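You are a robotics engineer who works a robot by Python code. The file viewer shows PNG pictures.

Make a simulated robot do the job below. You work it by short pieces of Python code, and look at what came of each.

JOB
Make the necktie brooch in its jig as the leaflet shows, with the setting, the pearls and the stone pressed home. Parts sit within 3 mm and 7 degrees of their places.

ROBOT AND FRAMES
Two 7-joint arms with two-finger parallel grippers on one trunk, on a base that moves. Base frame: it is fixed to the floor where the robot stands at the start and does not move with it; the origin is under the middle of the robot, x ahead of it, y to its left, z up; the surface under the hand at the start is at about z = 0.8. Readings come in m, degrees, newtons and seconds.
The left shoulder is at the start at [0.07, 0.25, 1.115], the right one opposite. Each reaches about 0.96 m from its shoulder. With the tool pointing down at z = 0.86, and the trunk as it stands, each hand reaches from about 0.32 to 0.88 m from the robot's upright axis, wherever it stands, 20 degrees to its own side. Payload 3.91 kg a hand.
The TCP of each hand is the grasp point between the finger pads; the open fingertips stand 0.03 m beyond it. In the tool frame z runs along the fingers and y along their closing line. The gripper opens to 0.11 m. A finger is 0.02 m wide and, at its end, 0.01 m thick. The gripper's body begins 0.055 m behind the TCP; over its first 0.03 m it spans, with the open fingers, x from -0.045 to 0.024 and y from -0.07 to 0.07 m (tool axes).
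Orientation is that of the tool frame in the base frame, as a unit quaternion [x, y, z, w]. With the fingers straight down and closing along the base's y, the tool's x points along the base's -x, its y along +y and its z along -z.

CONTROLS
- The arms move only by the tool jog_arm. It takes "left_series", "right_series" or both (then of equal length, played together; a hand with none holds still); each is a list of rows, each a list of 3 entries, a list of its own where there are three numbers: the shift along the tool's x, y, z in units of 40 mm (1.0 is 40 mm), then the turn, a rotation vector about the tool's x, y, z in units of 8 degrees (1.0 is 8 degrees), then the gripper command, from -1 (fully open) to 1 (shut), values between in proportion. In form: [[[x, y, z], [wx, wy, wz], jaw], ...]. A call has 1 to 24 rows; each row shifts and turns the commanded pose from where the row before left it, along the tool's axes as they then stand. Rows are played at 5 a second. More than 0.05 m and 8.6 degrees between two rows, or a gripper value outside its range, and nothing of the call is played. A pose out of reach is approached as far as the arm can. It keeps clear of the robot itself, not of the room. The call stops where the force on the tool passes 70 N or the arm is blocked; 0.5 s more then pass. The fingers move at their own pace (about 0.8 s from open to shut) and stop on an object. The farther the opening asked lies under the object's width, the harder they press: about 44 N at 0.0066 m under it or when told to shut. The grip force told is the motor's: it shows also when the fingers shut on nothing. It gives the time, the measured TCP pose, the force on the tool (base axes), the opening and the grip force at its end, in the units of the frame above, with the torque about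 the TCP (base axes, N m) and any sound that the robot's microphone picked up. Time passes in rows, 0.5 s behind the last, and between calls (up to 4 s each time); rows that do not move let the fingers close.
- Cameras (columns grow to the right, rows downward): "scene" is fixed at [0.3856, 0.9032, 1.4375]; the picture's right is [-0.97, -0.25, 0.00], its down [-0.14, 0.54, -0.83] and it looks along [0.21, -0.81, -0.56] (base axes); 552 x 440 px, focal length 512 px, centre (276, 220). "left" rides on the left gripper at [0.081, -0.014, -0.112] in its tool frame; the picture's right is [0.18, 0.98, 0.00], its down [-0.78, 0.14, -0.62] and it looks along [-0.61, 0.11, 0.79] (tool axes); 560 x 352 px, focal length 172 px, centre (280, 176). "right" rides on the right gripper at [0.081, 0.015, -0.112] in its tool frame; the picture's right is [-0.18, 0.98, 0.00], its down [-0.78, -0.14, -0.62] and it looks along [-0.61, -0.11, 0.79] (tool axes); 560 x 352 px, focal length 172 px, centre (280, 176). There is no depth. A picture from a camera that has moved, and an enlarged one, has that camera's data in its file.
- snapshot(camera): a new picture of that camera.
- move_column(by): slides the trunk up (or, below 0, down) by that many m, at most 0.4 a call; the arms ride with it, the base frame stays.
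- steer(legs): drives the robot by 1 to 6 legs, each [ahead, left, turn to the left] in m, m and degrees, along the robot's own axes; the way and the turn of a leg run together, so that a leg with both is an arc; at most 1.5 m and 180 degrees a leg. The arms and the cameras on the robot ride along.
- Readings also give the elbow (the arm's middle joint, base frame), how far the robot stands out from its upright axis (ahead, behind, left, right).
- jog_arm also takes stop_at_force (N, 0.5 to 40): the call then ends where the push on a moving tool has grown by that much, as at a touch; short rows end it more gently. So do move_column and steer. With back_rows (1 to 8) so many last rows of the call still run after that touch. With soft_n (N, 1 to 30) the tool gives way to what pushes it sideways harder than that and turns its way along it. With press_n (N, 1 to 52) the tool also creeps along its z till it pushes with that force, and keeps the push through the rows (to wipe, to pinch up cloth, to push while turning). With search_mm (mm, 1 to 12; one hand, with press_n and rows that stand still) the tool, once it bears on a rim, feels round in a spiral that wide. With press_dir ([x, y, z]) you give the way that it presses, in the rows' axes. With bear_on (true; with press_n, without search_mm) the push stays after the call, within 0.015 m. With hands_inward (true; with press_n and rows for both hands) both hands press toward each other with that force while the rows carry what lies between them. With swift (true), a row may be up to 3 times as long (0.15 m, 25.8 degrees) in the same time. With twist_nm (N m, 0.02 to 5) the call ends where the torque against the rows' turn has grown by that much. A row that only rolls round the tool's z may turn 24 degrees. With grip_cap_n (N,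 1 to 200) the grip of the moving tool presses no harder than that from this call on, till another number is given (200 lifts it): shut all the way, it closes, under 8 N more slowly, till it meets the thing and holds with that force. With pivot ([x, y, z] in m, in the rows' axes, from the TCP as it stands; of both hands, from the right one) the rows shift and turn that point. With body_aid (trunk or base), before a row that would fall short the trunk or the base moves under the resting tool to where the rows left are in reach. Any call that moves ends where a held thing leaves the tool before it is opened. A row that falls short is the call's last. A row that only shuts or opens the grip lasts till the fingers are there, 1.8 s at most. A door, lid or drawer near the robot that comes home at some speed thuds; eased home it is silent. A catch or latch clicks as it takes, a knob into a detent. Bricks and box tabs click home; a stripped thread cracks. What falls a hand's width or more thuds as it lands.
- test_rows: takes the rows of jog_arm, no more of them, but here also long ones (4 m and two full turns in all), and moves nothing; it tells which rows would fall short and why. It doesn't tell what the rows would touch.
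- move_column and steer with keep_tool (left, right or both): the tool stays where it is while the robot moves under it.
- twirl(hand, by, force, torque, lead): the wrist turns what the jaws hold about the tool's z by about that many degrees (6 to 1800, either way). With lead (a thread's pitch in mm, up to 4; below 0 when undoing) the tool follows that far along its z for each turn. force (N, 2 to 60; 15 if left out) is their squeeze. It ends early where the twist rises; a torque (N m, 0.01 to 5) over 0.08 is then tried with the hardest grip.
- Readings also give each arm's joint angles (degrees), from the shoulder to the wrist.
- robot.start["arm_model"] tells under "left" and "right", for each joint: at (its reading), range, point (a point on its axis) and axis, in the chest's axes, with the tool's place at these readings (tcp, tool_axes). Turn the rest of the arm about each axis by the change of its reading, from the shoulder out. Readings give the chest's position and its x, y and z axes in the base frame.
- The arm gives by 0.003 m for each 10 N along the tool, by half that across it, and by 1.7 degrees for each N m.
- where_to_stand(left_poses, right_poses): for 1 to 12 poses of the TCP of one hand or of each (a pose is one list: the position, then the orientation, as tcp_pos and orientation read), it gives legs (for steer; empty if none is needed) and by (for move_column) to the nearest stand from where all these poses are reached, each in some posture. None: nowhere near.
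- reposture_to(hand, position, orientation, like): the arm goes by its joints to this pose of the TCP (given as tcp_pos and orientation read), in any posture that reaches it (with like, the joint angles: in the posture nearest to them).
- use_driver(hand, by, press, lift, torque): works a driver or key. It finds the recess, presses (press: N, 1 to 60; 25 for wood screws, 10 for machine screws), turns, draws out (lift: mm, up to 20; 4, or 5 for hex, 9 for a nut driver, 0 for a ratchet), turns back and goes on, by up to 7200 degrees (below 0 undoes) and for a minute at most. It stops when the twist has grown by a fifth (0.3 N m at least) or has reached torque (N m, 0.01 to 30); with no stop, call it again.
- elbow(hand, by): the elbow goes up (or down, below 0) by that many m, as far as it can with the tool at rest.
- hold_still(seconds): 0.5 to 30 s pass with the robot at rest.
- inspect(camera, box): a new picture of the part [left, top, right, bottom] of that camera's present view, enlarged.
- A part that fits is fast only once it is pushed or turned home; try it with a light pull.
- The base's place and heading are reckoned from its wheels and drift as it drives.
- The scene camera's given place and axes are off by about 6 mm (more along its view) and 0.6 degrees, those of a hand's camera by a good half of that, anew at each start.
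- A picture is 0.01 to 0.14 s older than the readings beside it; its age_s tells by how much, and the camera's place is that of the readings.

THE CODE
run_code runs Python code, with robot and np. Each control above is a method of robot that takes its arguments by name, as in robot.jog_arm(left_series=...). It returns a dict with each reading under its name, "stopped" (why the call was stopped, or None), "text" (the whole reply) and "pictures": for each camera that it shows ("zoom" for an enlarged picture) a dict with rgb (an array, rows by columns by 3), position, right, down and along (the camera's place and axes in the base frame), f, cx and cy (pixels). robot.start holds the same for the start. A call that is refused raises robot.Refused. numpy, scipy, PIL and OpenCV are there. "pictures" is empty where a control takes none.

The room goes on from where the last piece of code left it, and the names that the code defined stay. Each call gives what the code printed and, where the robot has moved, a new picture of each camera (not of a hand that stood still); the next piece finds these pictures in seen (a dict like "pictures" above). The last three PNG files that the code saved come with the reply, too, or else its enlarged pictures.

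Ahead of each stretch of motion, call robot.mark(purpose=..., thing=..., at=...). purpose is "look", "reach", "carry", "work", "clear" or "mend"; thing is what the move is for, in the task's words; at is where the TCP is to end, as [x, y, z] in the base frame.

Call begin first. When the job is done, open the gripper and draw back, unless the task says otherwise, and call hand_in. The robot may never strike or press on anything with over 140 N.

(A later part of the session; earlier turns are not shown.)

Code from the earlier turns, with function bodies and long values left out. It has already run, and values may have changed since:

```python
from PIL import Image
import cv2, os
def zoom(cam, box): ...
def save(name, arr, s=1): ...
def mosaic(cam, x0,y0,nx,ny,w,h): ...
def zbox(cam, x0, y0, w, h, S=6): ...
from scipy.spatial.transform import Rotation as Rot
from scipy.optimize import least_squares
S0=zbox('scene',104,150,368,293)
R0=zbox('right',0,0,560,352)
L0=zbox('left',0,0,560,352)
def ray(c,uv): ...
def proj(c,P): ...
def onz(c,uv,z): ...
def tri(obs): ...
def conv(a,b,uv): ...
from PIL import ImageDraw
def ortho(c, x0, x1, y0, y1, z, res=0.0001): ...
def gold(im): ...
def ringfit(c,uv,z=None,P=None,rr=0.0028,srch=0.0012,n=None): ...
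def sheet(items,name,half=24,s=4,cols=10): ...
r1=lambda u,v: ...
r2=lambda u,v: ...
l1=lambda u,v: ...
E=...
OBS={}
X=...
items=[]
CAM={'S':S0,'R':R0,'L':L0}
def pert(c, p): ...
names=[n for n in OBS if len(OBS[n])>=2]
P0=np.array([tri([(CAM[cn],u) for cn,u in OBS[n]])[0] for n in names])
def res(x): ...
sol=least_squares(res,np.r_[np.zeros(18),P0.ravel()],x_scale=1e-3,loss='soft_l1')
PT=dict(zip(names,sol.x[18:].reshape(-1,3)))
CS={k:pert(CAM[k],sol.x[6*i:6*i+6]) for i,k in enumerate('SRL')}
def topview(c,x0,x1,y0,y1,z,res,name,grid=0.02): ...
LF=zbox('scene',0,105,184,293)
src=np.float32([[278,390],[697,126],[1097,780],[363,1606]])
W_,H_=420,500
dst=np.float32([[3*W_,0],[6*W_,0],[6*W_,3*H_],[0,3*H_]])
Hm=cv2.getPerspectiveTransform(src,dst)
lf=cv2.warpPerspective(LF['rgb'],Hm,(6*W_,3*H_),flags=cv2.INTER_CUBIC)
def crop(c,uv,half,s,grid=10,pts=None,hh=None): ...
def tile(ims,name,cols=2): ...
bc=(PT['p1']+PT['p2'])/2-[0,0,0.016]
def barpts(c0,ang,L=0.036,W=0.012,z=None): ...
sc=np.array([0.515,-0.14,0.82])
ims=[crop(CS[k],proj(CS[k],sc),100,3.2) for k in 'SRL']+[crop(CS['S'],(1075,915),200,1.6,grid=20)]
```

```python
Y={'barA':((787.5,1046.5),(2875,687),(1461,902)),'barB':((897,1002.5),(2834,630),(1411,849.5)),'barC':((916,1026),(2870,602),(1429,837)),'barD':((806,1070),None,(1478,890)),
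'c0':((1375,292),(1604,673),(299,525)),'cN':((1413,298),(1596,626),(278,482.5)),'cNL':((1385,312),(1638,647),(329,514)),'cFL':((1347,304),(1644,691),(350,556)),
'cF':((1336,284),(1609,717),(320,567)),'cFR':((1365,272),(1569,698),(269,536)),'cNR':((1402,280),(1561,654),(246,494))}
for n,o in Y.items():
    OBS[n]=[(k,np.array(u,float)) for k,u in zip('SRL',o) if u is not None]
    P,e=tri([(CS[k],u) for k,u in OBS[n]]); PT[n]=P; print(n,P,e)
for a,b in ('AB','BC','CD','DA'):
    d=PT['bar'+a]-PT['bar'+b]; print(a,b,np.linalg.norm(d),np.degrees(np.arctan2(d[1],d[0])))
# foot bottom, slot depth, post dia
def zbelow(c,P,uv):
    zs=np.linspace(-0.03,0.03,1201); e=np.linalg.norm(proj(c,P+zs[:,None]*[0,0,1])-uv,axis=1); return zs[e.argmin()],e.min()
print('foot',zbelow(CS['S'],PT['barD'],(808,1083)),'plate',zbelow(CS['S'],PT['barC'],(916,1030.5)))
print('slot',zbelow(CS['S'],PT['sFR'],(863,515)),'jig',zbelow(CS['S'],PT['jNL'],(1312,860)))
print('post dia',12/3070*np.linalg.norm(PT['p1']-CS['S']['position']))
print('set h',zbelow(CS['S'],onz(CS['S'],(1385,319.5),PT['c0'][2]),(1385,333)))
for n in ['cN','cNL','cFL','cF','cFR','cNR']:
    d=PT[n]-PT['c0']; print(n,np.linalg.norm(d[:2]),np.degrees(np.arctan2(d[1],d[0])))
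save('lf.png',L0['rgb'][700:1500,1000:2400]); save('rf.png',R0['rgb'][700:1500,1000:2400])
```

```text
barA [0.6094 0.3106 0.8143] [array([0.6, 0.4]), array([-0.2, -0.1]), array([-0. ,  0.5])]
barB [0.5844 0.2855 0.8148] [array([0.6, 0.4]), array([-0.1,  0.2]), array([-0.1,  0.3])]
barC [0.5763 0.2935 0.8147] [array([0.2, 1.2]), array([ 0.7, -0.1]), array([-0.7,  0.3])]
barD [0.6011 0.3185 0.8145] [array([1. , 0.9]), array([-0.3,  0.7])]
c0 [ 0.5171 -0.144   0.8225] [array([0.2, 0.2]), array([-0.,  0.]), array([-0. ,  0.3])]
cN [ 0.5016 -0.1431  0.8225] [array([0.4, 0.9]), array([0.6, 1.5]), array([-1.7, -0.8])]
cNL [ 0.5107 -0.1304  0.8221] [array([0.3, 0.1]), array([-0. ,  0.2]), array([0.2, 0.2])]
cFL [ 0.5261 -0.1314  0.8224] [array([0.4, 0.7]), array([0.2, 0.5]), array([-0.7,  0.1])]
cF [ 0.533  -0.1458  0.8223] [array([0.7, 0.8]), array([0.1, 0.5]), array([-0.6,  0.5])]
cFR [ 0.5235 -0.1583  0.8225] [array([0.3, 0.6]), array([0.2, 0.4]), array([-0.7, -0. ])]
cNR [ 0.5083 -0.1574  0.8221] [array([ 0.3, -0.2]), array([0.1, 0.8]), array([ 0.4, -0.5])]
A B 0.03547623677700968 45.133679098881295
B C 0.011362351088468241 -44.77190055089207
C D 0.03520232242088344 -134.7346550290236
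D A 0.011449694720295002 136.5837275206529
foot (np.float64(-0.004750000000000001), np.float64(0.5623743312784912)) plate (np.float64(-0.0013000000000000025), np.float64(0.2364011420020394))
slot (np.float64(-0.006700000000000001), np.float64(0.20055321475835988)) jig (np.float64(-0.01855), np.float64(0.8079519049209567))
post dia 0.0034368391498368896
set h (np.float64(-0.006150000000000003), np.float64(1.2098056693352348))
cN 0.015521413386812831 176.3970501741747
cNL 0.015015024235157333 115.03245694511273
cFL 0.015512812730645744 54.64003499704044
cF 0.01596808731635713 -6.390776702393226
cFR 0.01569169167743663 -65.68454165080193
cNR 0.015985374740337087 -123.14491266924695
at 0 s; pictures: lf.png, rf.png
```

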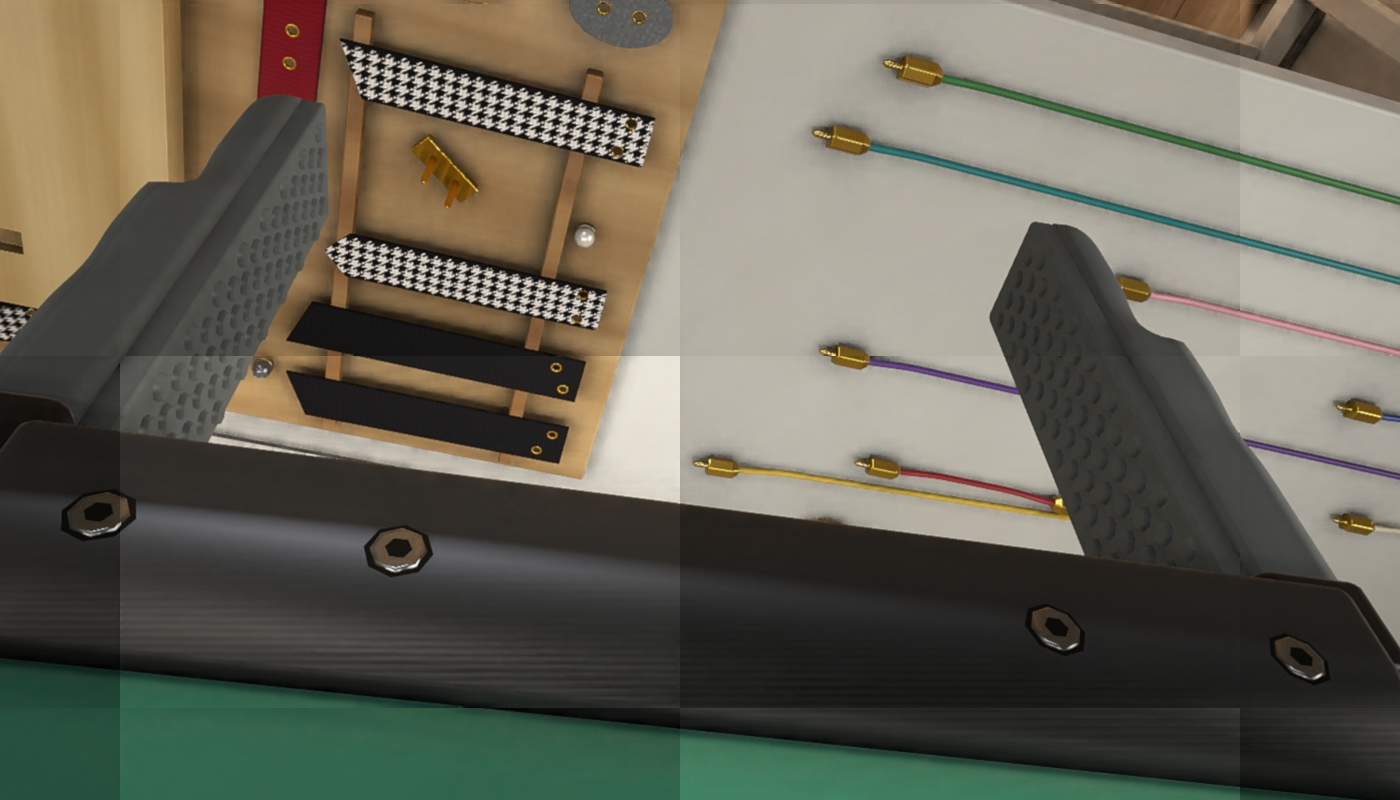

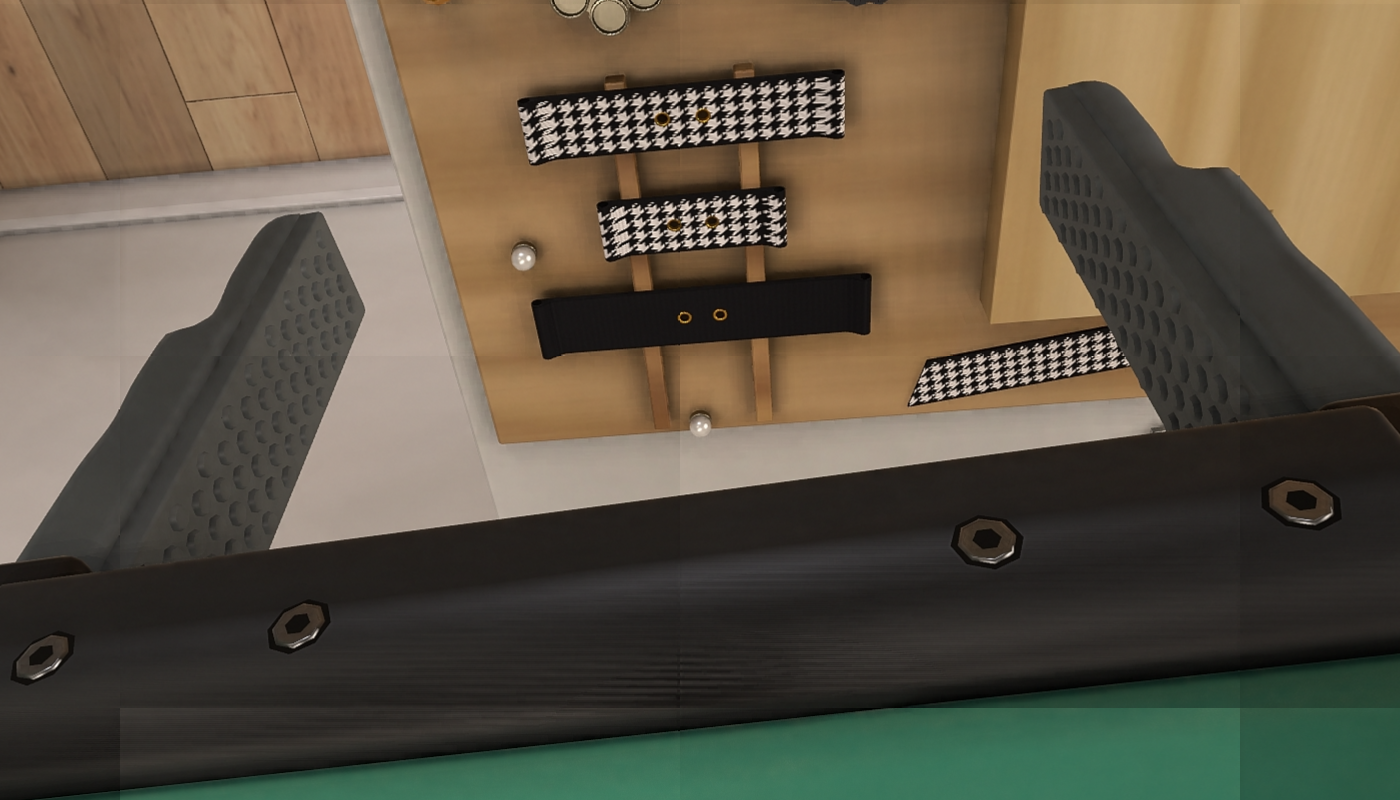

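```python
D0=np.diag([-1.,1,-1])
def Rpsi(psi): return Rot.from_euler('z',psi,degrees=True).as_matrix()@D0
def hv(a): a=np.radians(a); return np.array([np.cos(a),np.sin(a),0.])
def jaw(w): return float(np.clip(1-w/0.055,-1,1))
CMD={'left':dict(p=np.array(robot.start['left_tcp_pos']),psi=0.,w=0.11),'right':dict(p=np.array(robot.start['right_tcp_pos']),psi=0.,w=0.11)}
def rows_from(st,seq):
    rows=[];p=st['p'].copy();psi=st['psi']
    for q in seq:
        d=Rpsi(psi).T@(q[:3]-p)
        rows.append([[float(v) for v in d/0.04],[0.,0.,float(-(q[3]-psi)/8)],jaw(q[4])])
        p=q[:3].copy();psi=q[3]
    return rows
def plan(st,wps,smooth=True,wmax=8.2):
    # wps: (pos,psi,width,speed m/row)
    K=[np.r_[st['p'],st['psi'],st['w']]];T=[0.]
    for wp in wps:
        p,psi,w,v=wp
        k=np.r_[p,K[-1][3] if psi is None else psi,K[-1][4] if w is None else w]
        T.append(T[-1]+max(np.linalg.norm(k[:3]-K[-1][:3])/v,abs(k[3]-K[-1][3])/wmax,1e-3));K.append(k)
    K=np.array(K);n=max(1,int(np.ceil(T[-1]-1e-6)));t=np.linspace(0,T[-1],n+1)
    Q=np.stack([np.interp(t,T,K[:,i]) for i in range(5)],1)
    if smooth and n>1:
        Qp=np.vstack([Q[:1],Q[:1],Q,Q[-1:],Q[-1:]])
        Q=(0.25*Qp[:-2]+0.5*Qp[1:-1]+0.25*Qp[2:])
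    return Q[1:]
def testposes(hand,poses):
    st=CMD[hand]; seq=[np.r_[p,psi,0.05] for p,psi in poses]
    r=robot.test_rows(**{hand+'_series':rows_from(st,seq)}); print(r['text'])
slot=np.mean([PT[k] for k in('sFR','sNR','sNL','sFL')],0); print(slot)
testposes('left',[([0.593,0.302,0.90],45),([0.593,0.302,0.84],45),([0.66,0.082,0.9],85),([0.66,0.082,0.86],85),([0.5,0.376,0.845],85),([0.66,0.082,0.86],85),([0.757,0.323,0.845],85),([0.62,0.10,0.86],-30),([0.73,0.06,0.838],93),([0.545,0.23,0.838],-7)])
testposes('right',[([0.674,-0.135,0.845],-95),([0.66,0.082,0.87],-95),([0.52,-0.05,0.845],-95),([0.46,-0.027,0.84],-5)])
testposes('right',[([0.674,-0.135,0.845],85),([0.66,0.082,0.87],85),([0.52,-0.05,0.845],85),([0.73,0.06,0.838],93)])
```

```text
[0.6603 0.0817 0.8303]
every row is in reach
every row is in reach
right hand would fall short: row 1, 2, 3, 4 (row 1: joint 7 at its end (1 is at the shoulder); short by 0.106 m and 31.0 degrees; another posture of the arm reaches the last pose; with body_aid the robot looks for a place from which the rows are in reach)
at 0 s; pictures: scene
```

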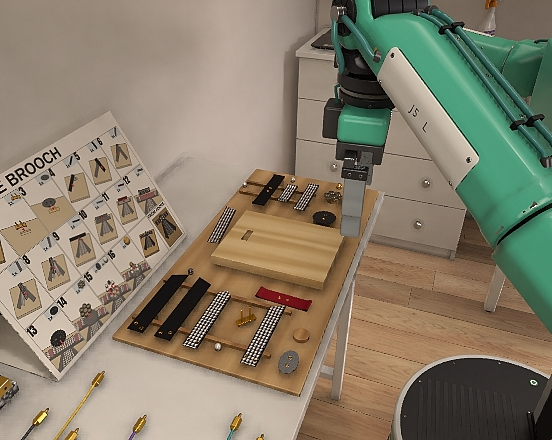

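```python
LOG=[];LAST={}
def play(hand,Q,**kw):
    st=CMD[hand]; r=None
    chunks=[Q] if len(Q)<=24 else [Q[:len(Q)-max(6,len(Q)-24)],Q[len(Q)-max(6,len(Q)-24):]]
    for C in chunks:
        r=robot.jog_arm(**{hand+'_series':rows_from(st,C)},**kw)
        st['p']=C[-1][:3].copy();st['psi']=float(C[-1][3]);st['w']=float(C[-1][4])
        LAST['r']=r; LOG.append((hand,dict(st),{k:v for k,v in r.items() if k!='pictures'}))
        if r['stopped']: break
    rep(hand,r); return r
def rep(hand,r):
    st=CMD[hand]
    R=Rot.from_quat(r[hand+'_orientation']).as_matrix()
    e=np.degrees(Rot.from_matrix(R@Rpsi(st['psi']).T).as_rotvec())
    print(f"t={r['time']} stop={r['stopped']} cmd={st['p']} psi={st['psi']:.2f} meas-cmd(mm)={np.round((np.array(r[hand+'_tcp_pos'])-st['p'])*1000,1)} rot={np.round(e,2)} F={r[hand+'_ft_force']} T={r[hand+'_ft_torque']} w={r[hand+'_gripper_width']} g={r[hand+'_grasp_force']}")
    ex={k:v for k,v in r.items() if 'sound' in k or 'mean' in k or 'heard' in k}
    if ex: print(ex)
def go(hand,wps,smooth=True,**kw): return play(hand,plan(CMD[hand],wps,smooth),**kw)
bar=np.mean([PT['bar'+k] for k in 'ABCD'],0); print(bar)
robot.mark(purpose='reach',thing='pin bar',at=[0.593,0.302,0.842])
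r=go('left',[([bar[0],bar[1],0.93],45,0.028,0.038),([bar[0],bar[1],0.885],45,0.028,0.02)])
print(r['text'])
for c,p in r['pictures'].items(): print(c,{k:v for k,v in p.items() if k!='rgb'})
```

```text
[0.5928 0.302  0.8146]
t=3.8 stop=None cmd=[0.5928 0.302  0.885 ] psi=45.00 meas-cmd(mm)=[-2.3 -1.6  1. ] rot=[-0.34  0.23 -0.08] F=[-0.1, -0.2, -0.3] T=[0.02, 0.02, 0.03] w=0.0282 g=0.1
time: 3.8
left_tcp_pos: [0.5905, 0.3004, 0.886]
left_orientation: [-0.382, 0.924, -0.002, -0.003]
left_ft_force: [-0.1, -0.2, -0.3]
left_ft_torque: [0.02, 0.02, 0.03]
left_gripper_width: 0.0282
left_grasp_force: 0.1
left_joint angles: [91.5, 53.4, -97.7, 101.2, 89.7, -83.2, 92.7]
left_elbow: [0.324, 0.5591, 1.1229]
right_tcp_pos: [0.4885, -0.113, 1.0809]
right_orientation: [0.0, 1.0, 0.0, -0.001]
right_ft_force: [0.1, -0.3, 0.0]
right_ft_torque: [-0.02, 0.0, 0.0]
right_gripper_width: 0.1102
right_grasp_force: 0.0
right_joint angles: [92.2, 33.0, -67.8, 112.5, -78.9, 110.8, -98.1]
right_elbow: [0.4163, -0.4515, 1.1398]
left joints allow a turn about the tool's z of: [260.0, -80.0]
trunk travel left (down, up): [-0.55, 0.39]
robot x, y, heading: [-0.002, -0.0001, 0.1]
stands out: [0.647, 0.29, 0.637, 0.53]
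chest position: [0.0049, -0.0002, 1.1175]
chest axes: [[1.0, 0.0, -0.0039], [0.0, 1.0, -0.0006], [0.0039, 0.0006, 1.0]]
at 4 s; pictures: scene, left
```

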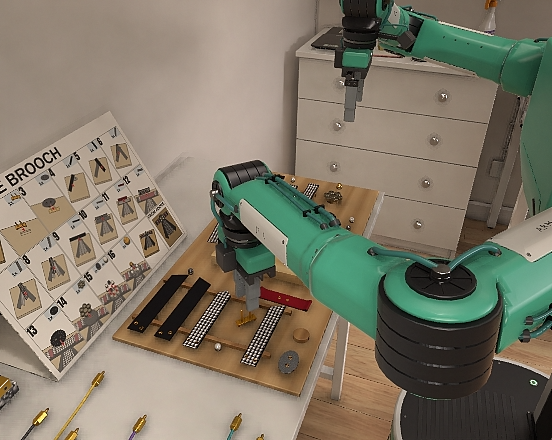

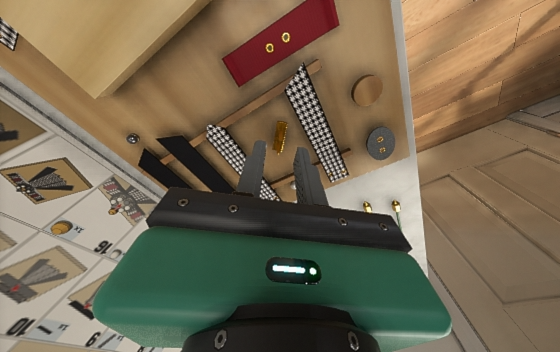

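```python
L1_=zbox('left',93.33,0,373,234)
S1=zbox('scene',196,260,92,73)
print({k:v for k,v in L1_.items() if k not in('rgb','tiles')})
def toolpose(r,hand): return np.array(r[hand+'_tcp_pos']),Rot.from_quat(r[hand+'_orientation']).as_matrix()
def camintool(c,r,hand):
    p,R=toolpose(r,hand); return R.T@(c['position']-p),R.T@np.stack([c['right'],c['down'],c['along']],1)
print(camintool(L0,robot.start,'left')); print(camintool(L1_,r,'left')); print(camintool(R0,robot.start,'right'))
Rr=seen.get('right'); print(seen.keys())
z=zoom('right',[0,0,93,58]); print({k:v for k,v in z.items() if k!='rgb'}); print(camintool(z,r,'right'))
save('l.png',L1_['rgb'][:1250,500:2000]); save('s.png',S1['rgb'],2)
```

```text
{'position': array([0.5451, 0.2341, 0.9985]), 'right': array([-0.8221,  0.5693, -0.0017]), 'down': array([0.4501, 0.6517, 0.6106]), 'along': array([ 0.3486,  0.5012, -0.792 ]), 'f': 1028.2, 'cx': 1119.4, 'cy': 1055.2, 'age_s': 0.048}
(array([ 0.0813, -0.0128, -0.1117]), array([[ 0.1763, -0.775 , -0.6069],
       [ 0.9843,  0.1386,  0.1091],
       [-0.0003, -0.6166,  0.7873]]))
(array([ 0.0798, -0.015 , -0.1119]), array([[ 0.1801, -0.7746, -0.6063],
       [ 0.9836,  0.1427,  0.1098],
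       [ 0.0016, -0.6163,  0.7876]]))
(array([ 0.0814,  0.0136, -0.113 ]), array([[-0.1789, -0.7749, -0.6064],
       [ 0.9839, -0.1401, -0.1113],
       [ 0.0013, -0.6166,  0.7873]]))
dict_keys(['scene', 'right', 'left'])
{'position': array([ 0.4075, -0.0994,  1.1941]), 'right': array([ 0.1789,  0.9839, -0.0026]), 'down': array([ 0.7767, -0.1396,  0.6143]), 'along': array([ 0.604 , -0.1119, -0.789 ]), 'f': 1032.7, 'cx': 1686.0, 'cy': 1059.8, 'age_s': 0.036}
(array([ 0.0812,  0.0136, -0.113 ]), array([[-0.1789, -0.7755, -0.6056],
       [ 0.9839, -0.1396, -0.1119],
       [ 0.0022, -0.6159,  0.7878]]))
at 4 s; pictures: l.png, s.png
```

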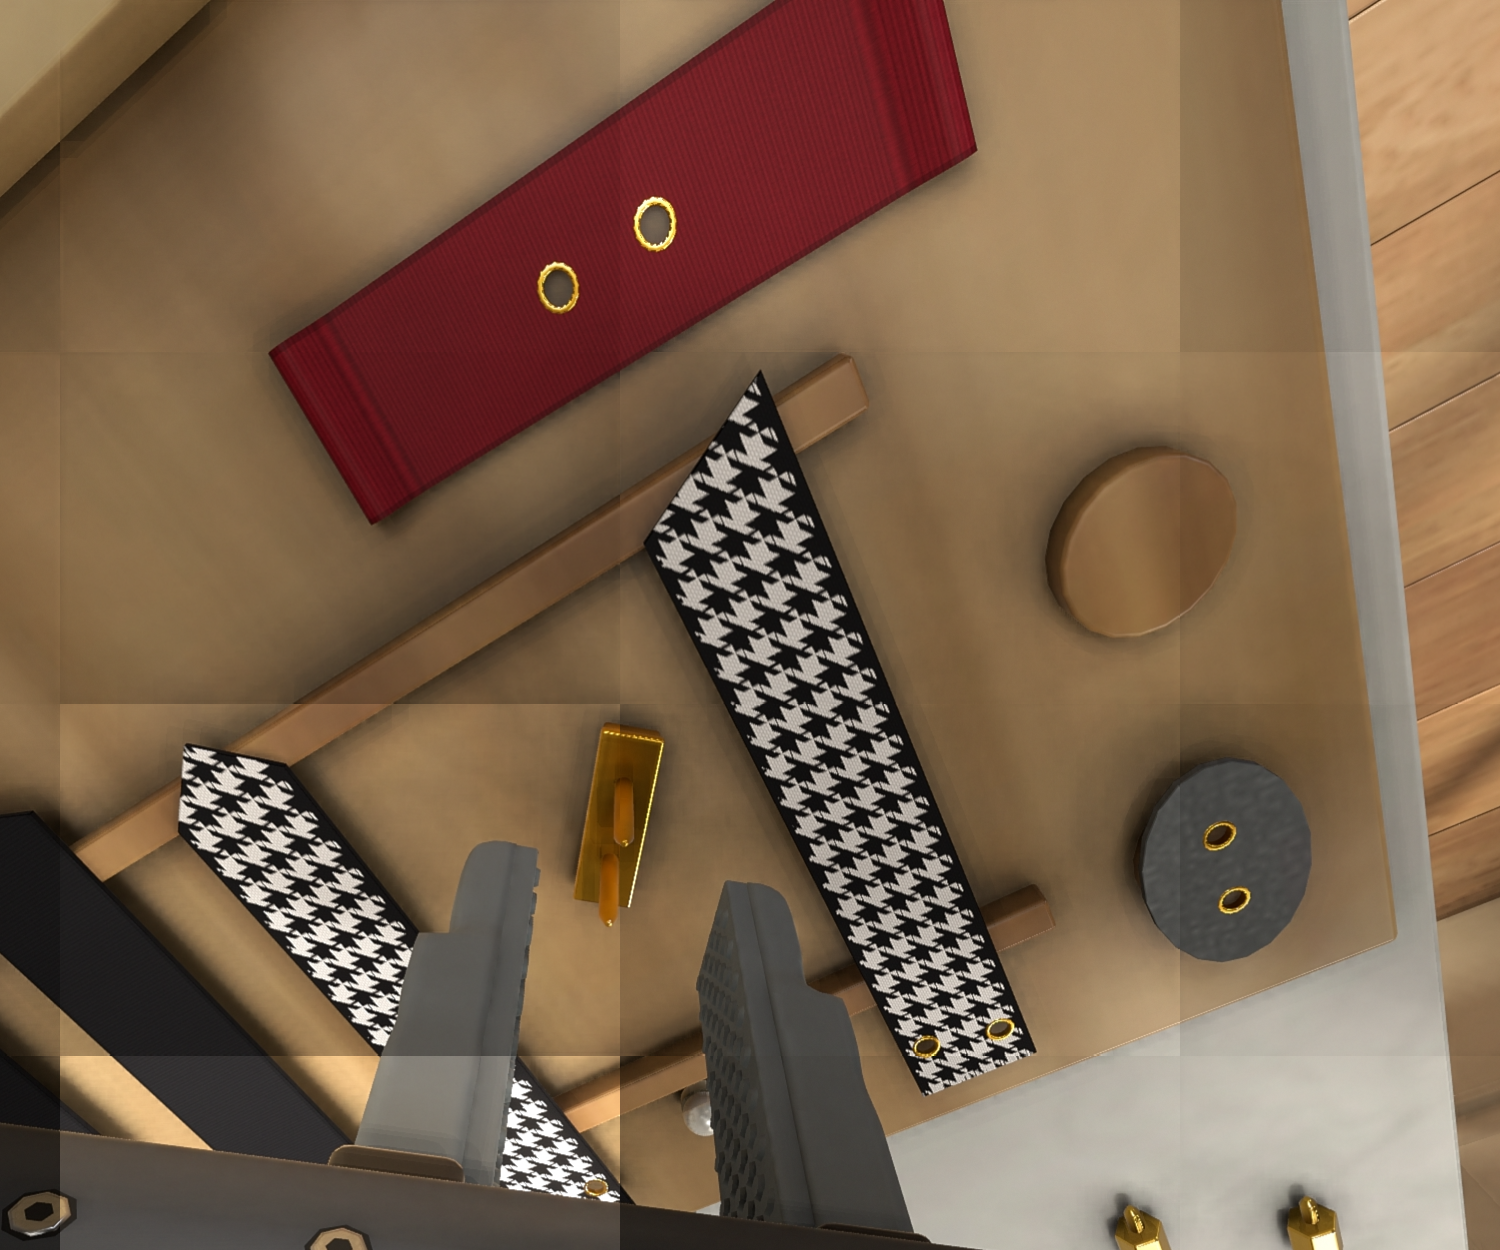

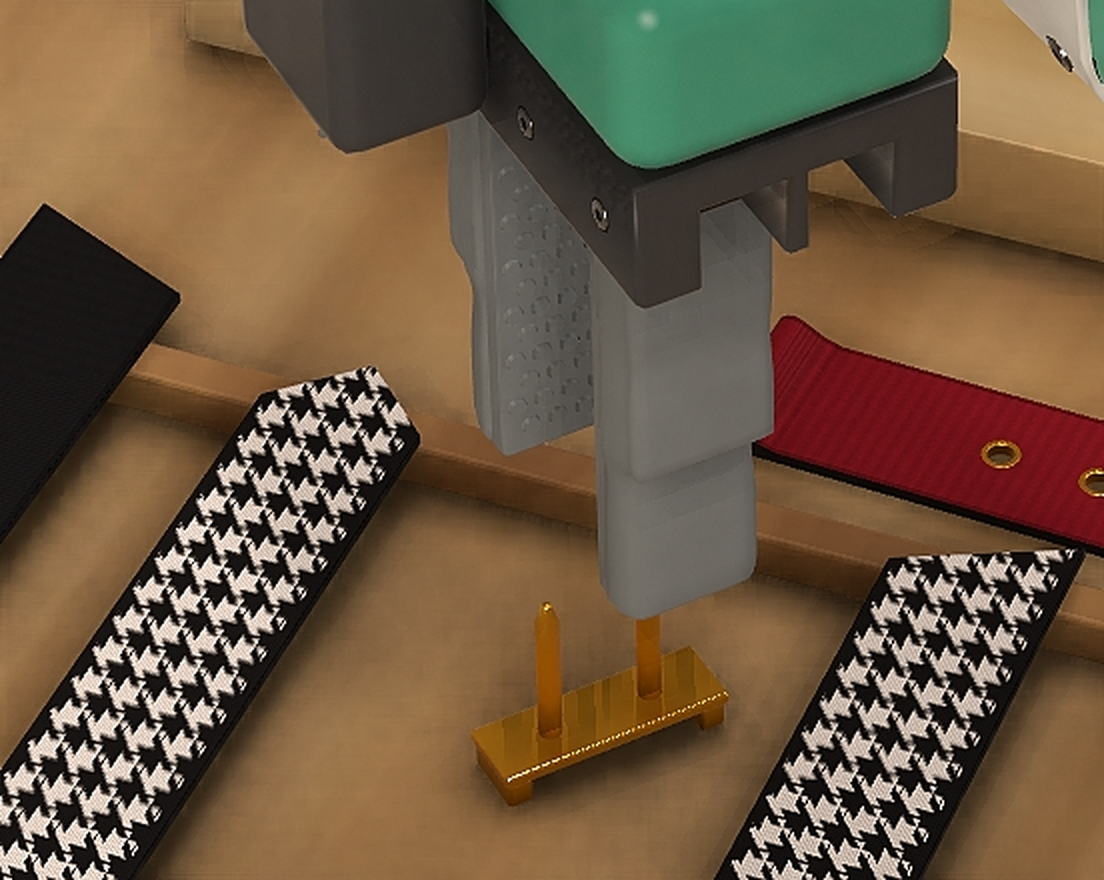

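```python
ims=[crop(L0,(1325,860),80,4),crop(L0,(2010,970),80,4),crop(L1_,(1030,900),80,4),crop(L1_,(1220,930),80,4),crop(S1,(290,230),100,3.2),crop(L1_,(1120,830),110,2.9)]
tile(ims,'f.png',3)
ims=[crop(R0,(2050,850),80,4),crop(R0,(1330,960),80,4)]
tile(ims,'f2.png',2)
```

```text
at 4 s; pictures: f.png, f2.png
```

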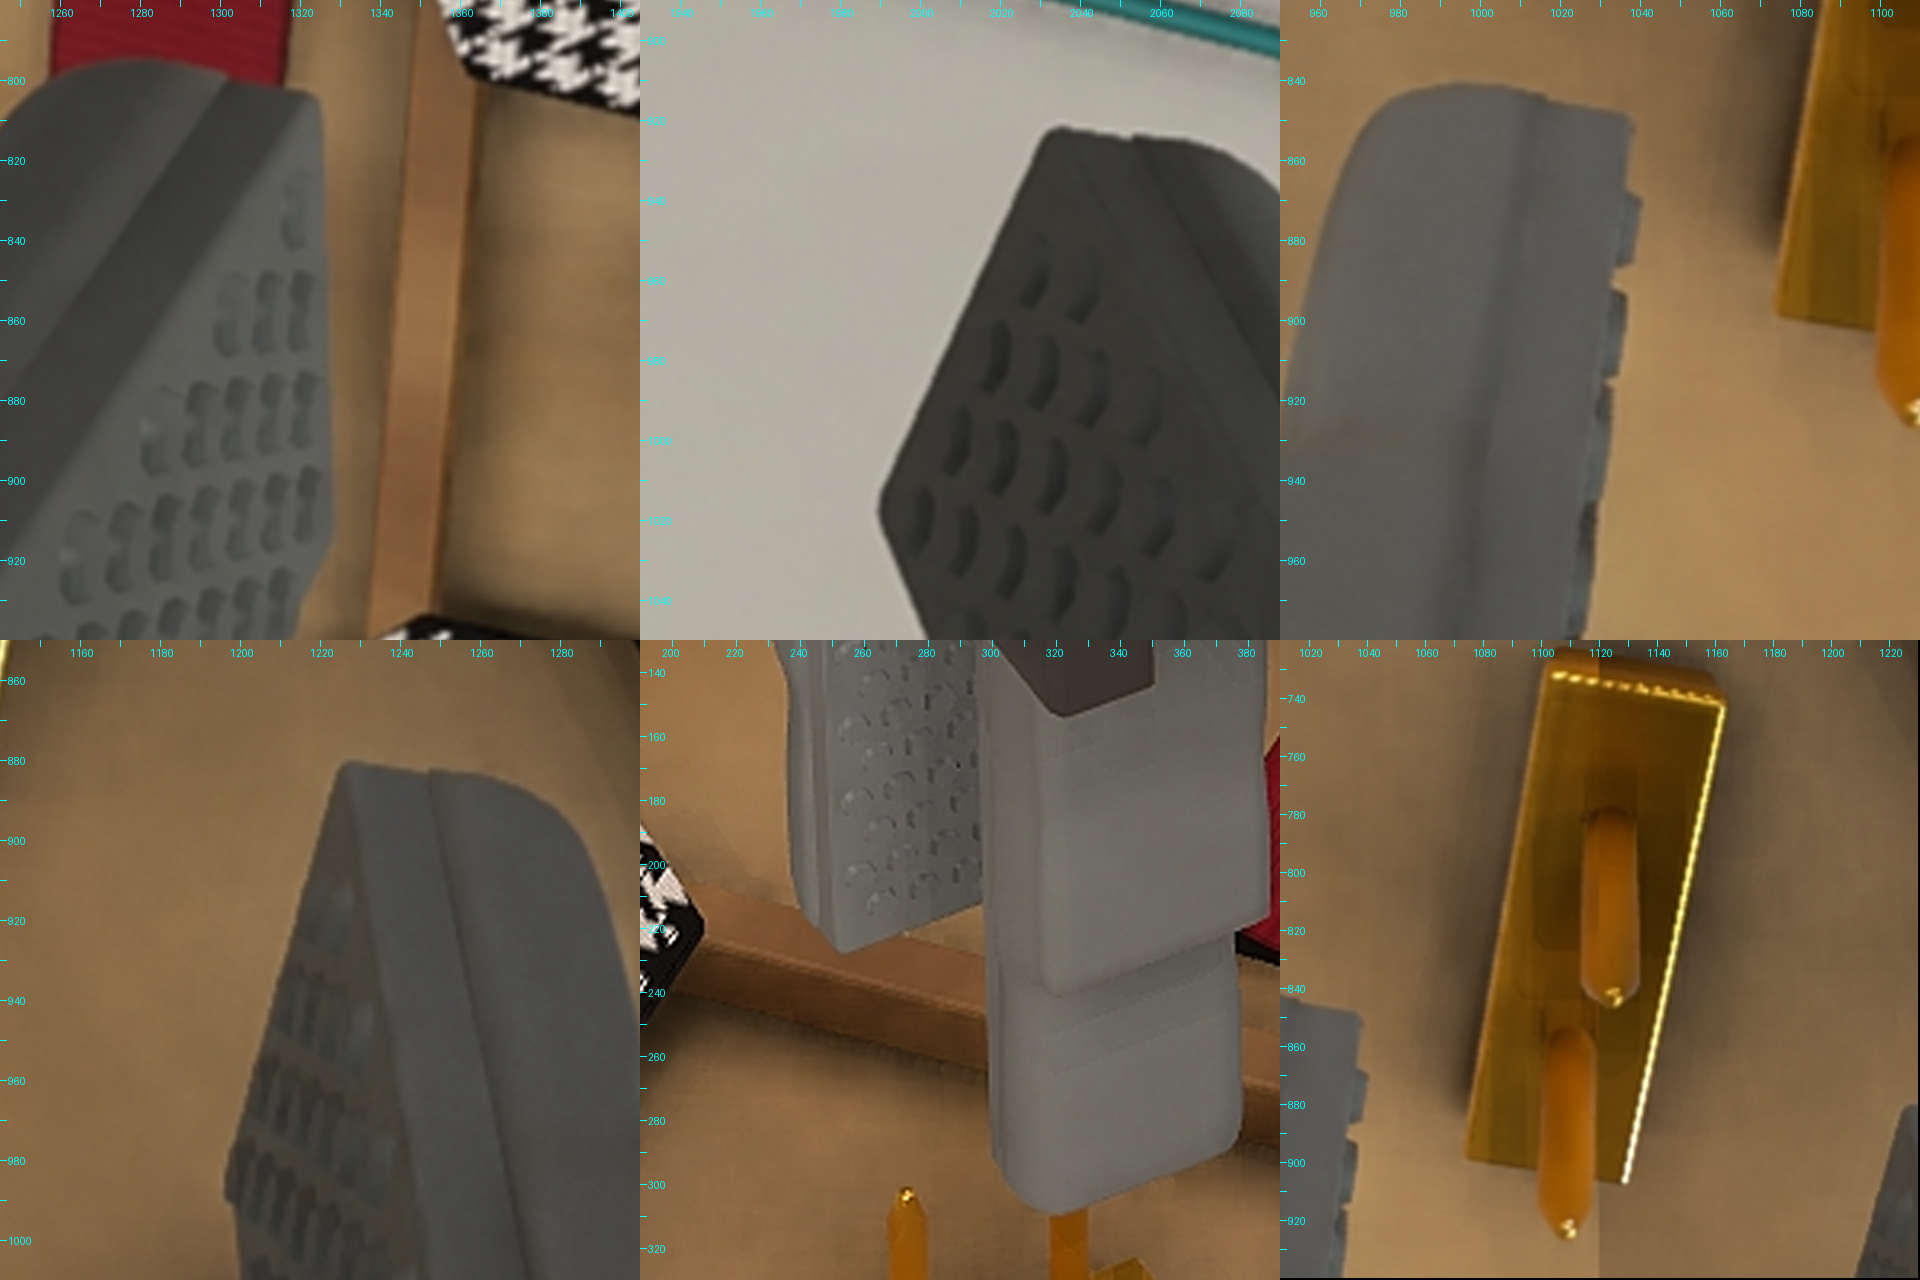

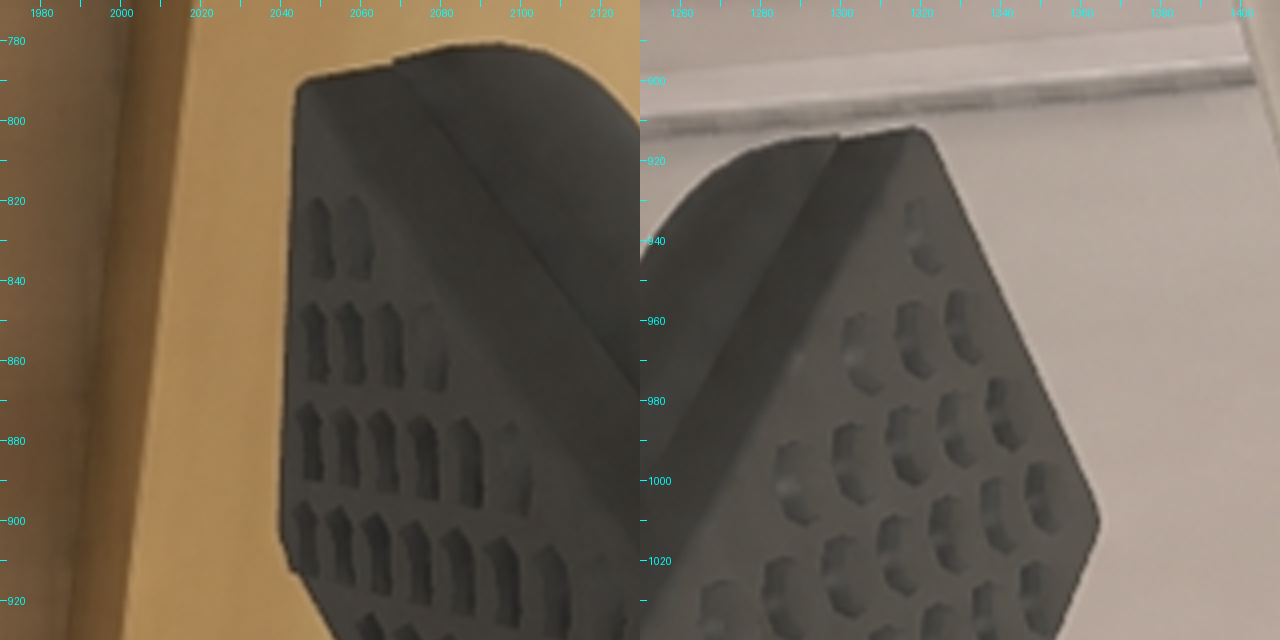

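```python
def orth(A): U,_,Vt=np.linalg.svd(A); return U@Vt
NOM={'left':(np.array([0.081,-0.014,-0.112]),orth(np.array([[0.178,-0.775,-0.6065],[0.984,0.140,0.110],[0,-0.6165,0.7875]]))),
     'right':(np.array([0.081,0.015,-0.112]),orth(np.array([[-0.178,-0.775,-0.6065],[0.984,-0.140,-0.110],[0,-0.6165,0.7875]])))}
def nrm(c,uv): return np.array([(uv[0]-c['cx'])/c['f'],(uv[1]-c['cy'])/c['f']])
def axes(c): return orth(np.stack([c['right'],c['down'],c['along']],1))
VIEWS={}   # name -> dict(hand, tcp reading, cam-derived)
MEAS=[]    # (view, landmark, normalized uv, sigma px)
def addview(name,hand,c,r):
    p,R=toolpose(r,hand); Rc=axes(c)@NOM[hand][1].T; pc=c['position']-Rc@NOM[hand][0]
    VIEWS[name]=dict(hand=hand,p=p,R=R,pc=pc,Rc=Rc,cmd=dict(CMD[hand]),x=np.zeros(6))
def addm(view,lm,c,uv,s=0.6): MEAS.append((view,lm,nrm(c,uv),s/c['f']))
addview('L0','left',L0,robot.start); addview('R0','right',R0,robot.start); addview('L1','left',L1_,r)
VIEWS['L0']['cmd']=dict(p=np.array(robot.start['left_tcp_pos']),psi=0.,w=.11)
for n,o in OBS.items():
    if len(o)<2: continue
    for k,u in o: addm({'S':'S','R':'R0','L':'L0'}[k],n,CAM[k],u,0.5 if n in E else 1.3)
# finger corners: (hand, sx, sy, width, normalized uv)
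FING=[('left',1,-1,.1101,nrm(L0,(1325,803.5))),('left',-1,-1,.1101,nrm(L0,(1328.7,915))),('left',1,1,.1101,nrm(L0,(2031.5,921))),('left',-1,1,.1101,nrm(L0,(1988.5,1017.5))),
('left',1,-1,.0282,nrm(L1_,(1038.7,849))),('left',1,1,.0282,nrm(L1_,(1225.3,880))),('left',-1,1,.0282,nrm(L1_,(1196,988))),
('right',1,1,.1102,nrm(R0,(2043.7,790))),('right',-1,1,.1102,nrm(R0,(2039.5,905))),('right',1,-1,.1102,nrm(R0,(1321,910.5))),('right',-1,-1,.1102,nrm(R0,(1365.5,1010)))]
SFING=[('L1',-1,-1,.0282,nrm(S1,(252,228.5)))]
G=dict(S=sol.x[:6].copy(),left=np.zeros(6),right=np.zeros(6),fin=np.array([0.0095,0.0]))
def toolof(v,x=None):
    V=VIEWS[v]; x=V['x'] if x is None else x
    return V['pc']+x[:3],Rot.from_rotvec(x[3:]).as_matrix()@V['Rc']
def he(hand,x=None):
    x=G[hand] if x is None else x
    return NOM[hand][0]+x[:3],Rot.from_rotvec(x[3:]).as_matrix()@NOM[hand][1]
def setcam(c,p,A):
    d=dict(c); d['position']=p; d['right'],d['down'],d['along']=A.T; return d
def hcam(c,hand,p,R):
    t,A=he(hand); return setcam(c,p+R@t,R@A)
def vcam(v,c): return hcam(c,VIEWS[v]['hand'],*toolof(v))
def scam(c): 
    d=pert(S0,G['S']); return setcam(c,d['position'],axes(d))
def pj(p,A,P): d=(P-p)@A; return d[...,:2]/d[...,2:3]
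LEVEL=[(['bA1','bA2','bB1','bB2','hC1','hC2','hD1','hD2','bb1','bb2','sb1','sb2','lb1','lb2'],0.0002),(['jFL','jNL','jFR','jNR','sFR','sNR','sNL','sFL'],0.0001),(['barA','barB','barC','barD'],0.0001),(['f1','f2'],.0001),(['red1','red2'],.0001),(['ro1','ro2'],.0001),(['p1','p2'],.0001)]
PAIRS=['bA','bB','hC','hD','f','red','bb','sb','lb','ro','p']
SIG=dict(tp=0.001,tr=0.2,cp=0.001,cr=0.2)
def BA(verbose=True):
    vn=list(VIEWS); ln=sorted({m[1] for m in MEAS}); li={n:i for i,n in enumerate(ln)}; vi={n:i for i,n in enumerate(vn)}; vi['S']=len(vn)
    mv=np.array([vi[m[0]] for m in MEAS]); ml=np.array([li[m[1]] for m in MEAS]); mu=np.array([m[2] for m in MEAS]); ms=np.array([m[3] for m in MEAS])
    x0=np.r_[G['S'],G['left'],G['right'],G['fin'],np.concatenate([VIEWS[v]['x'] for v in vn]),np.concatenate([PT[n] for n in ln])]
    nv=len(vn); AS=axes(S0)
    pc=np.array([VIEWS[v]['pc'] for v in vn]); Rc=np.array([VIEWS[v]['Rc'] for v in vn]); pt=np.array([VIEWS[v]['p'] for v in vn]); Rt=np.array([VIEWS[v]['R'] for v in vn])
    rvt=Rot.from_matrix(Rt@Rc.transpose(0,2,1)).as_rotvec(); isl=np.array([VIEWS[v]['hand']=='left' for v in vn])
    def f(x):
        H={'left':he('left',x[6:12]),'right':he('right',x[12:18])}; fin=x[18:20]
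        xv=x[20:20+6*nv].reshape(-1,6); P=x[20+6*nv:].reshape(-1,3)
        tp=pc+xv[:,:3]; tR=Rot.from_rotvec(xv[:,3:]).as_matrix()@Rc
        ht=np.where(isl[:,None],H['left'][0],H['right'][0]); hA=np.where(isl[:,None,None],H['left'][1],H['right'][1])
        cp=np.vstack([tp+np.einsum('vij,vj->vi',tR,ht),S0['position']+AS@x[:3]]); cA=np.concatenate([tR@hA,[AS@Rot.from_rotvec(x[3:6]).as_matrix()]])
        d=np.einsum('mi,mij->mj',P[ml]-cp[mv],cA[mv]); r=[((d[:,:2]/d[:,2:]-mu)/ms[:,None]).ravel()]
        for h,sx,sy,w,u in FING: r.append((pj(*H[h],np.array([sx*fin[0],sy*(w/2+fin[1]),0.03]))-u)*1028/0.8)
        for v,sx,sy,w,u in SFING: r.append((pj(cp[-1],cA[-1],tp[vi[v]]+tR[vi[v]]@np.array([sx*fin[0],sy*(w/2+fin[1]),0.03]))-u)*3070/0.8)
        r+=[x[0:3]/np.array([.004,.004,.008]),x[3:6]/np.radians(.5),x[6:9]/.0022,x[9:12]/np.radians(.3),x[12:15]/.0022,x[15:18]/np.radians(.3),(fin-[.0095,0])/.001]
        r+=[(xv[:,:3]/SIG['cp']).ravel(),(xv[:,3:]/np.radians(SIG['cr'])).ravel(),((tp-pt)/SIG['tp']).ravel(),((xv[:,3:]-rvt)/np.radians(SIG['tr'])).ravel()]
        for g,s in LEVEL:
            z=P[[li[n] for n in g if n in li],2]; r.append((z-z.mean())/s)
        r.append(np.array([(np.linalg.norm(P[li[a+'1']]-P[li[a+'2']])-0.016)/0.0001 for a in PAIRS if a+'1' in li and a+'2' in li]))
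        return np.concatenate(r)
    s=least_squares(f,x0,x_scale=1e-3,loss='soft_l1',f_scale=1.5,max_nfev=30)
    x=s.x; G['S'],G['left'],G['right'],G['fin']=x[:6],x[6:12],x[12:18],x[18:20]
    for i,v in enumerate(vn): VIEWS[v]['x']=x[20+6*i:26+6*i]
    for n,p in zip(ln,x[20+6*nv:].reshape(-1,3)): PT[n]=p
    rr=s.fun[:2*len(MEAS)].reshape(-1,2)
    if verbose:
        print('cost',s.cost,len(s.fun)-len(x))
        for k in('S','left','right'): print(k,np.round(G[k][:3]*1000,2),np.round(np.degrees(G[k][3:]),2))
        print('fin',G['fin']*1000,'fing res',np.round(s.fun[2*len(MEAS):2*len(MEAS)+2*len(FING)+2*len(SFING)],1))
        for v in vn: showview(v)
        print('outliers',[(m[0],m[1],np.round(e,1).tolist()) for m,e in zip(MEAS,rr) if np.abs(e).max()>3])
def showview(v):
    V=VIEWS[v]; p,R=toolof(v)
    print(v,'true',p,'-cam',np.round((p-V['pc'])*1000,1),np.round(np.degrees(V['x'][3:]),2),'-tcp',np.round((p-V['p'])*1000,1),'-cmd',np.round((p-V['cmd']['p'])*1000,1),np.round(np.degrees(Rot.from_matrix(R@Rpsi(V['cmd']['psi']).T).as_rotvec()),2))
items=[]
c=vcam('L1',L1_)
for n,uv in {'red1':(1058,287),'red2':(1155,224),'f1':(1720,835),'f2':(1734,899),'hD1':(1427,1046),'hD2':(1499,1028),'hC2':(1096,1187)}.items():
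    u,sc=ringfit(c,uv,PT[n][2]); addm('L1',n,L1_,u,0.6); items.append((L1_,u,n))
for n,uv in {'barA':(1074.5,898.5),'barB':(1102,731.5),'barC':(1163,742),'barD':(1129.5,907),'p1':(1109.5,925),'p2':(1124.5,845)}.items():
    addm('L1',n,L1_,uv,1.3); items.append((L1_,uv,n))
sheet(items,'sheet.png',half=30,s=3,cols=7)
BA()
print({k:PT[k] for k in('barA','barB','barC','barD','red1','f1','hD1','sFR')})
```

```text
cost 73.5985576029706 244
S [ -0.73   0.56 -11.52] [ 0.46 -0.01 -0.92]
left [ 1.94 -1.36 -2.21] [ 0.11  0.13 -0.17]
right [-0.83 -0.97 -0.13] [-0.19  0.06  0.06]
fin [9.7616 0.6931] fing res [ 0.7 -0.   0.1  0.8  0.2  0.5 -0.9  0.6 -0.8 -0.3 -0.2  0.   1.2 -7.6  0.1 -0.2 -0.2  0.3 -0.3  0.2  0.3 -0.1  0.4 -0.9]
L0 true [0.422  0.3876 1.1541] -cam [ 0.7 -1.3  0.2] [0.01 0.06 0.07] -tcp [ 0.5 -0.2 -0. ] -cmd [ 0.5 -0.2 -0. ] [ 0.03  0.16 -0.02]
R0 true [ 0.4883 -0.1131  1.0814] -cam [-0.1  1.2 -0.7] [0.09 0.03 0.01] -tcp [-0.5 -0.4  0.4] -cmd [-0.5 -0.4  0.4] [ 0.02  0.14 -0.04]
L1 true [0.5909 0.3007 0.886 ] -cam [-1.2  0.2  0.1] [ 0.03 -0.02 -0.  ] -tcp [ 0.4  0.3 -0. ] -cmd [-1.9 -1.4  1. ] [-0.38  0.13  0.04]
outliers [('L0', 'stone', [0.3, 3.4])]
{'barA': array([0.6096, 0.3107, 0.8149]), 'barB': array([0.5849, 0.2856, 0.8149]), 'barC': array([0.5767, 0.2935, 0.8149]), 'barD': array([0.6014, 0.3187, 0.8149]), 'red1': array([0.5528, 0.2287, 0.8109]), 'f1': array([0.4985, 0.3679, 0.8188]), 'hD1': array([0.5657, 0.3836, 0.8184]), 'sFR': array([0.6663, 0.0624, 0.8305])}
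at 4 s; pictures: sheet.png
```

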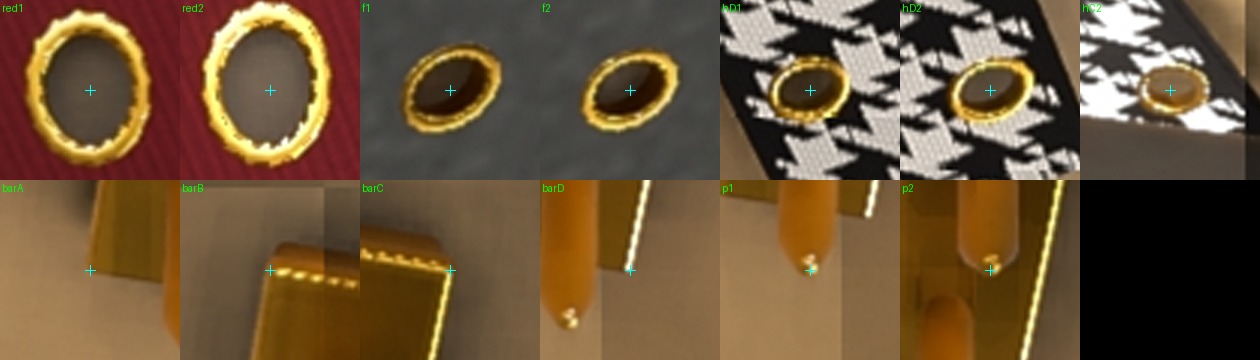

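```python
FING.pop(6)
def gold(im):
    im=im.astype(float); return np.clip(np.minimum(im[...,0],im[...,1]*1.25)-1.3*im[...,2],0,None)
for h in CMD: CMD[h]['tilt']=np.zeros(2)
def Rof(psi,tilt): return Rot.from_rotvec(np.radians([tilt[0],tilt[1],0])).as_matrix()@Rpsi(psi)
def decomp(R):
    z=R[:,2]; ax=np.cross([0,0,-1.],z); s=np.linalg.norm(ax); t=ax/s*np.arcsin(s) if s>1e-9 else np.zeros(3)
    R0_=Rot.from_rotvec(-t).as_matrix()@R
    return np.degrees(np.arctan2(-R0_[1,0],-R0_[0,0])),np.degrees(t[:2])
def rows_from(st,seq):
    rows=[];p=st['p'].copy();R=Rof(st['psi'],st['tilt'])
    for q in seq:
        t=q[5:7] if len(q)>5 else (0,0)
        Rn=Rof(q[3],t); d=R.T@(q[:3]-p); w=np.degrees(Rot.from_matrix(R.T@Rn).as_rotvec())
        rows.append([[float(v) for v in d/0.04],[float(v) for v in w/8],jaw(q[4])])
        p=q[:3].copy();R=Rn
    return rows
def plan(st,wps,smooth=True,wmax=8.2):
    K=[np.r_[st['p'],st['psi'],st['w'],st['tilt']]];T=[0.]
    for wp in wps:
        p,psi,w,v=wp[:4]; t=wp[4] if len(wp)>4 else (0,0)
        k=np.r_[p,K[-1][3] if psi is None else psi,K[-1][4] if w is None else w,t]
        T.append(T[-1]+max(np.linalg.norm(k[:3]-K[-1][:3])/v,np.linalg.norm((k-K[-1])[[3,5,6]])/wmax,1e-3));K.append(k)
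    K=np.array(K);n=max(1,int(np.ceil(T[-1]-1e-6)));t=np.linspace(0,T[-1],n+1)
    Q=np.stack([np.interp(t,T,K[:,i]) for i in range(7)],1)
    if smooth and n>1:
        Qp=np.vstack([Q[:1],Q[:1],Q,Q[-1:],Q[-1:]])
        Q=(0.25*Qp[:-2]+0.5*Qp[1:-1]+0.25*Qp[2:]); return Q[2:] if False else Q[1:]
    return Q[1:]
def play(hand,Q,**kw):
    st=CMD[hand]; r=None
    chunks=[Q] if len(Q)<=24 else [Q[:len(Q)-max(6,len(Q)-24)],Q[len(Q)-max(6,len(Q)-24):]]
    for C in chunks:
        r=robot.jog_arm(**{hand+'_series':rows_from(st,C)},**kw)
        st['p']=C[-1][:3].copy();st['psi']=float(C[-1][3]);st['w']=float(C[-1][4]);st['tilt']=C[-1][5:7].copy()
        LAST['r']=r; LOG.append((hand,dict(st),{k:v for k,v in r.items() if k!='pictures'}))
        if r['stopped']: break
    rep(hand,r); return r
def anchor(hand,p,R):
    st=CMD[hand]; psi,t=decomp(R); psi=st['psi']+((psi-st['psi']+180)%360-180)
    st['p']=np.array(p,float);st['psi']=float(psi);st['tilt']=t
BA(False)
anchor('left',*toolof('L1'))
bar=np.mean([PT['bar'+k] for k in 'ABCD'],0); d=PT['barA']+PT['barD']-PT['barB']-PT['barC']; bpsi=np.degrees(np.arctan2(d[1],d[0])); print(bar,bpsi,CMD['left'])
r=go('left',[([bar[0],bar[1],0.862],bpsi,0.022,0.015),([bar[0],bar[1],0.8420],bpsi,0.020,0.008)])
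L2=zbox('left',233,100,93,117); S2=zbox('scene',196,275,92,73)
tile([Image.fromarray(L2['rgb']),Image.fromarray(S2['rgb'])],'a.png')
```

```text
[0.5932 0.3021 0.815 ] 45.516259849064205 {'p': array([0.5909, 0.3007, 0.8859]), 'psi': 45.0425198658495, 'w': 0.028, 'tilt': array([-0.3901,  0.1306])}
t=5.4 stop=None cmd=[0.5932 0.3021 0.842 ] psi=45.52 meas-cmd(mm)=[-0.1  1.2 -1.4] rot=[ 0.26 -0.02 -0.08] F=[-0.9, -0.2, 0.1] T=[-0.02, -0.01, 0.03] w=0.021 g=0.1
at 5 s; pictures: scene, left, a.png
```

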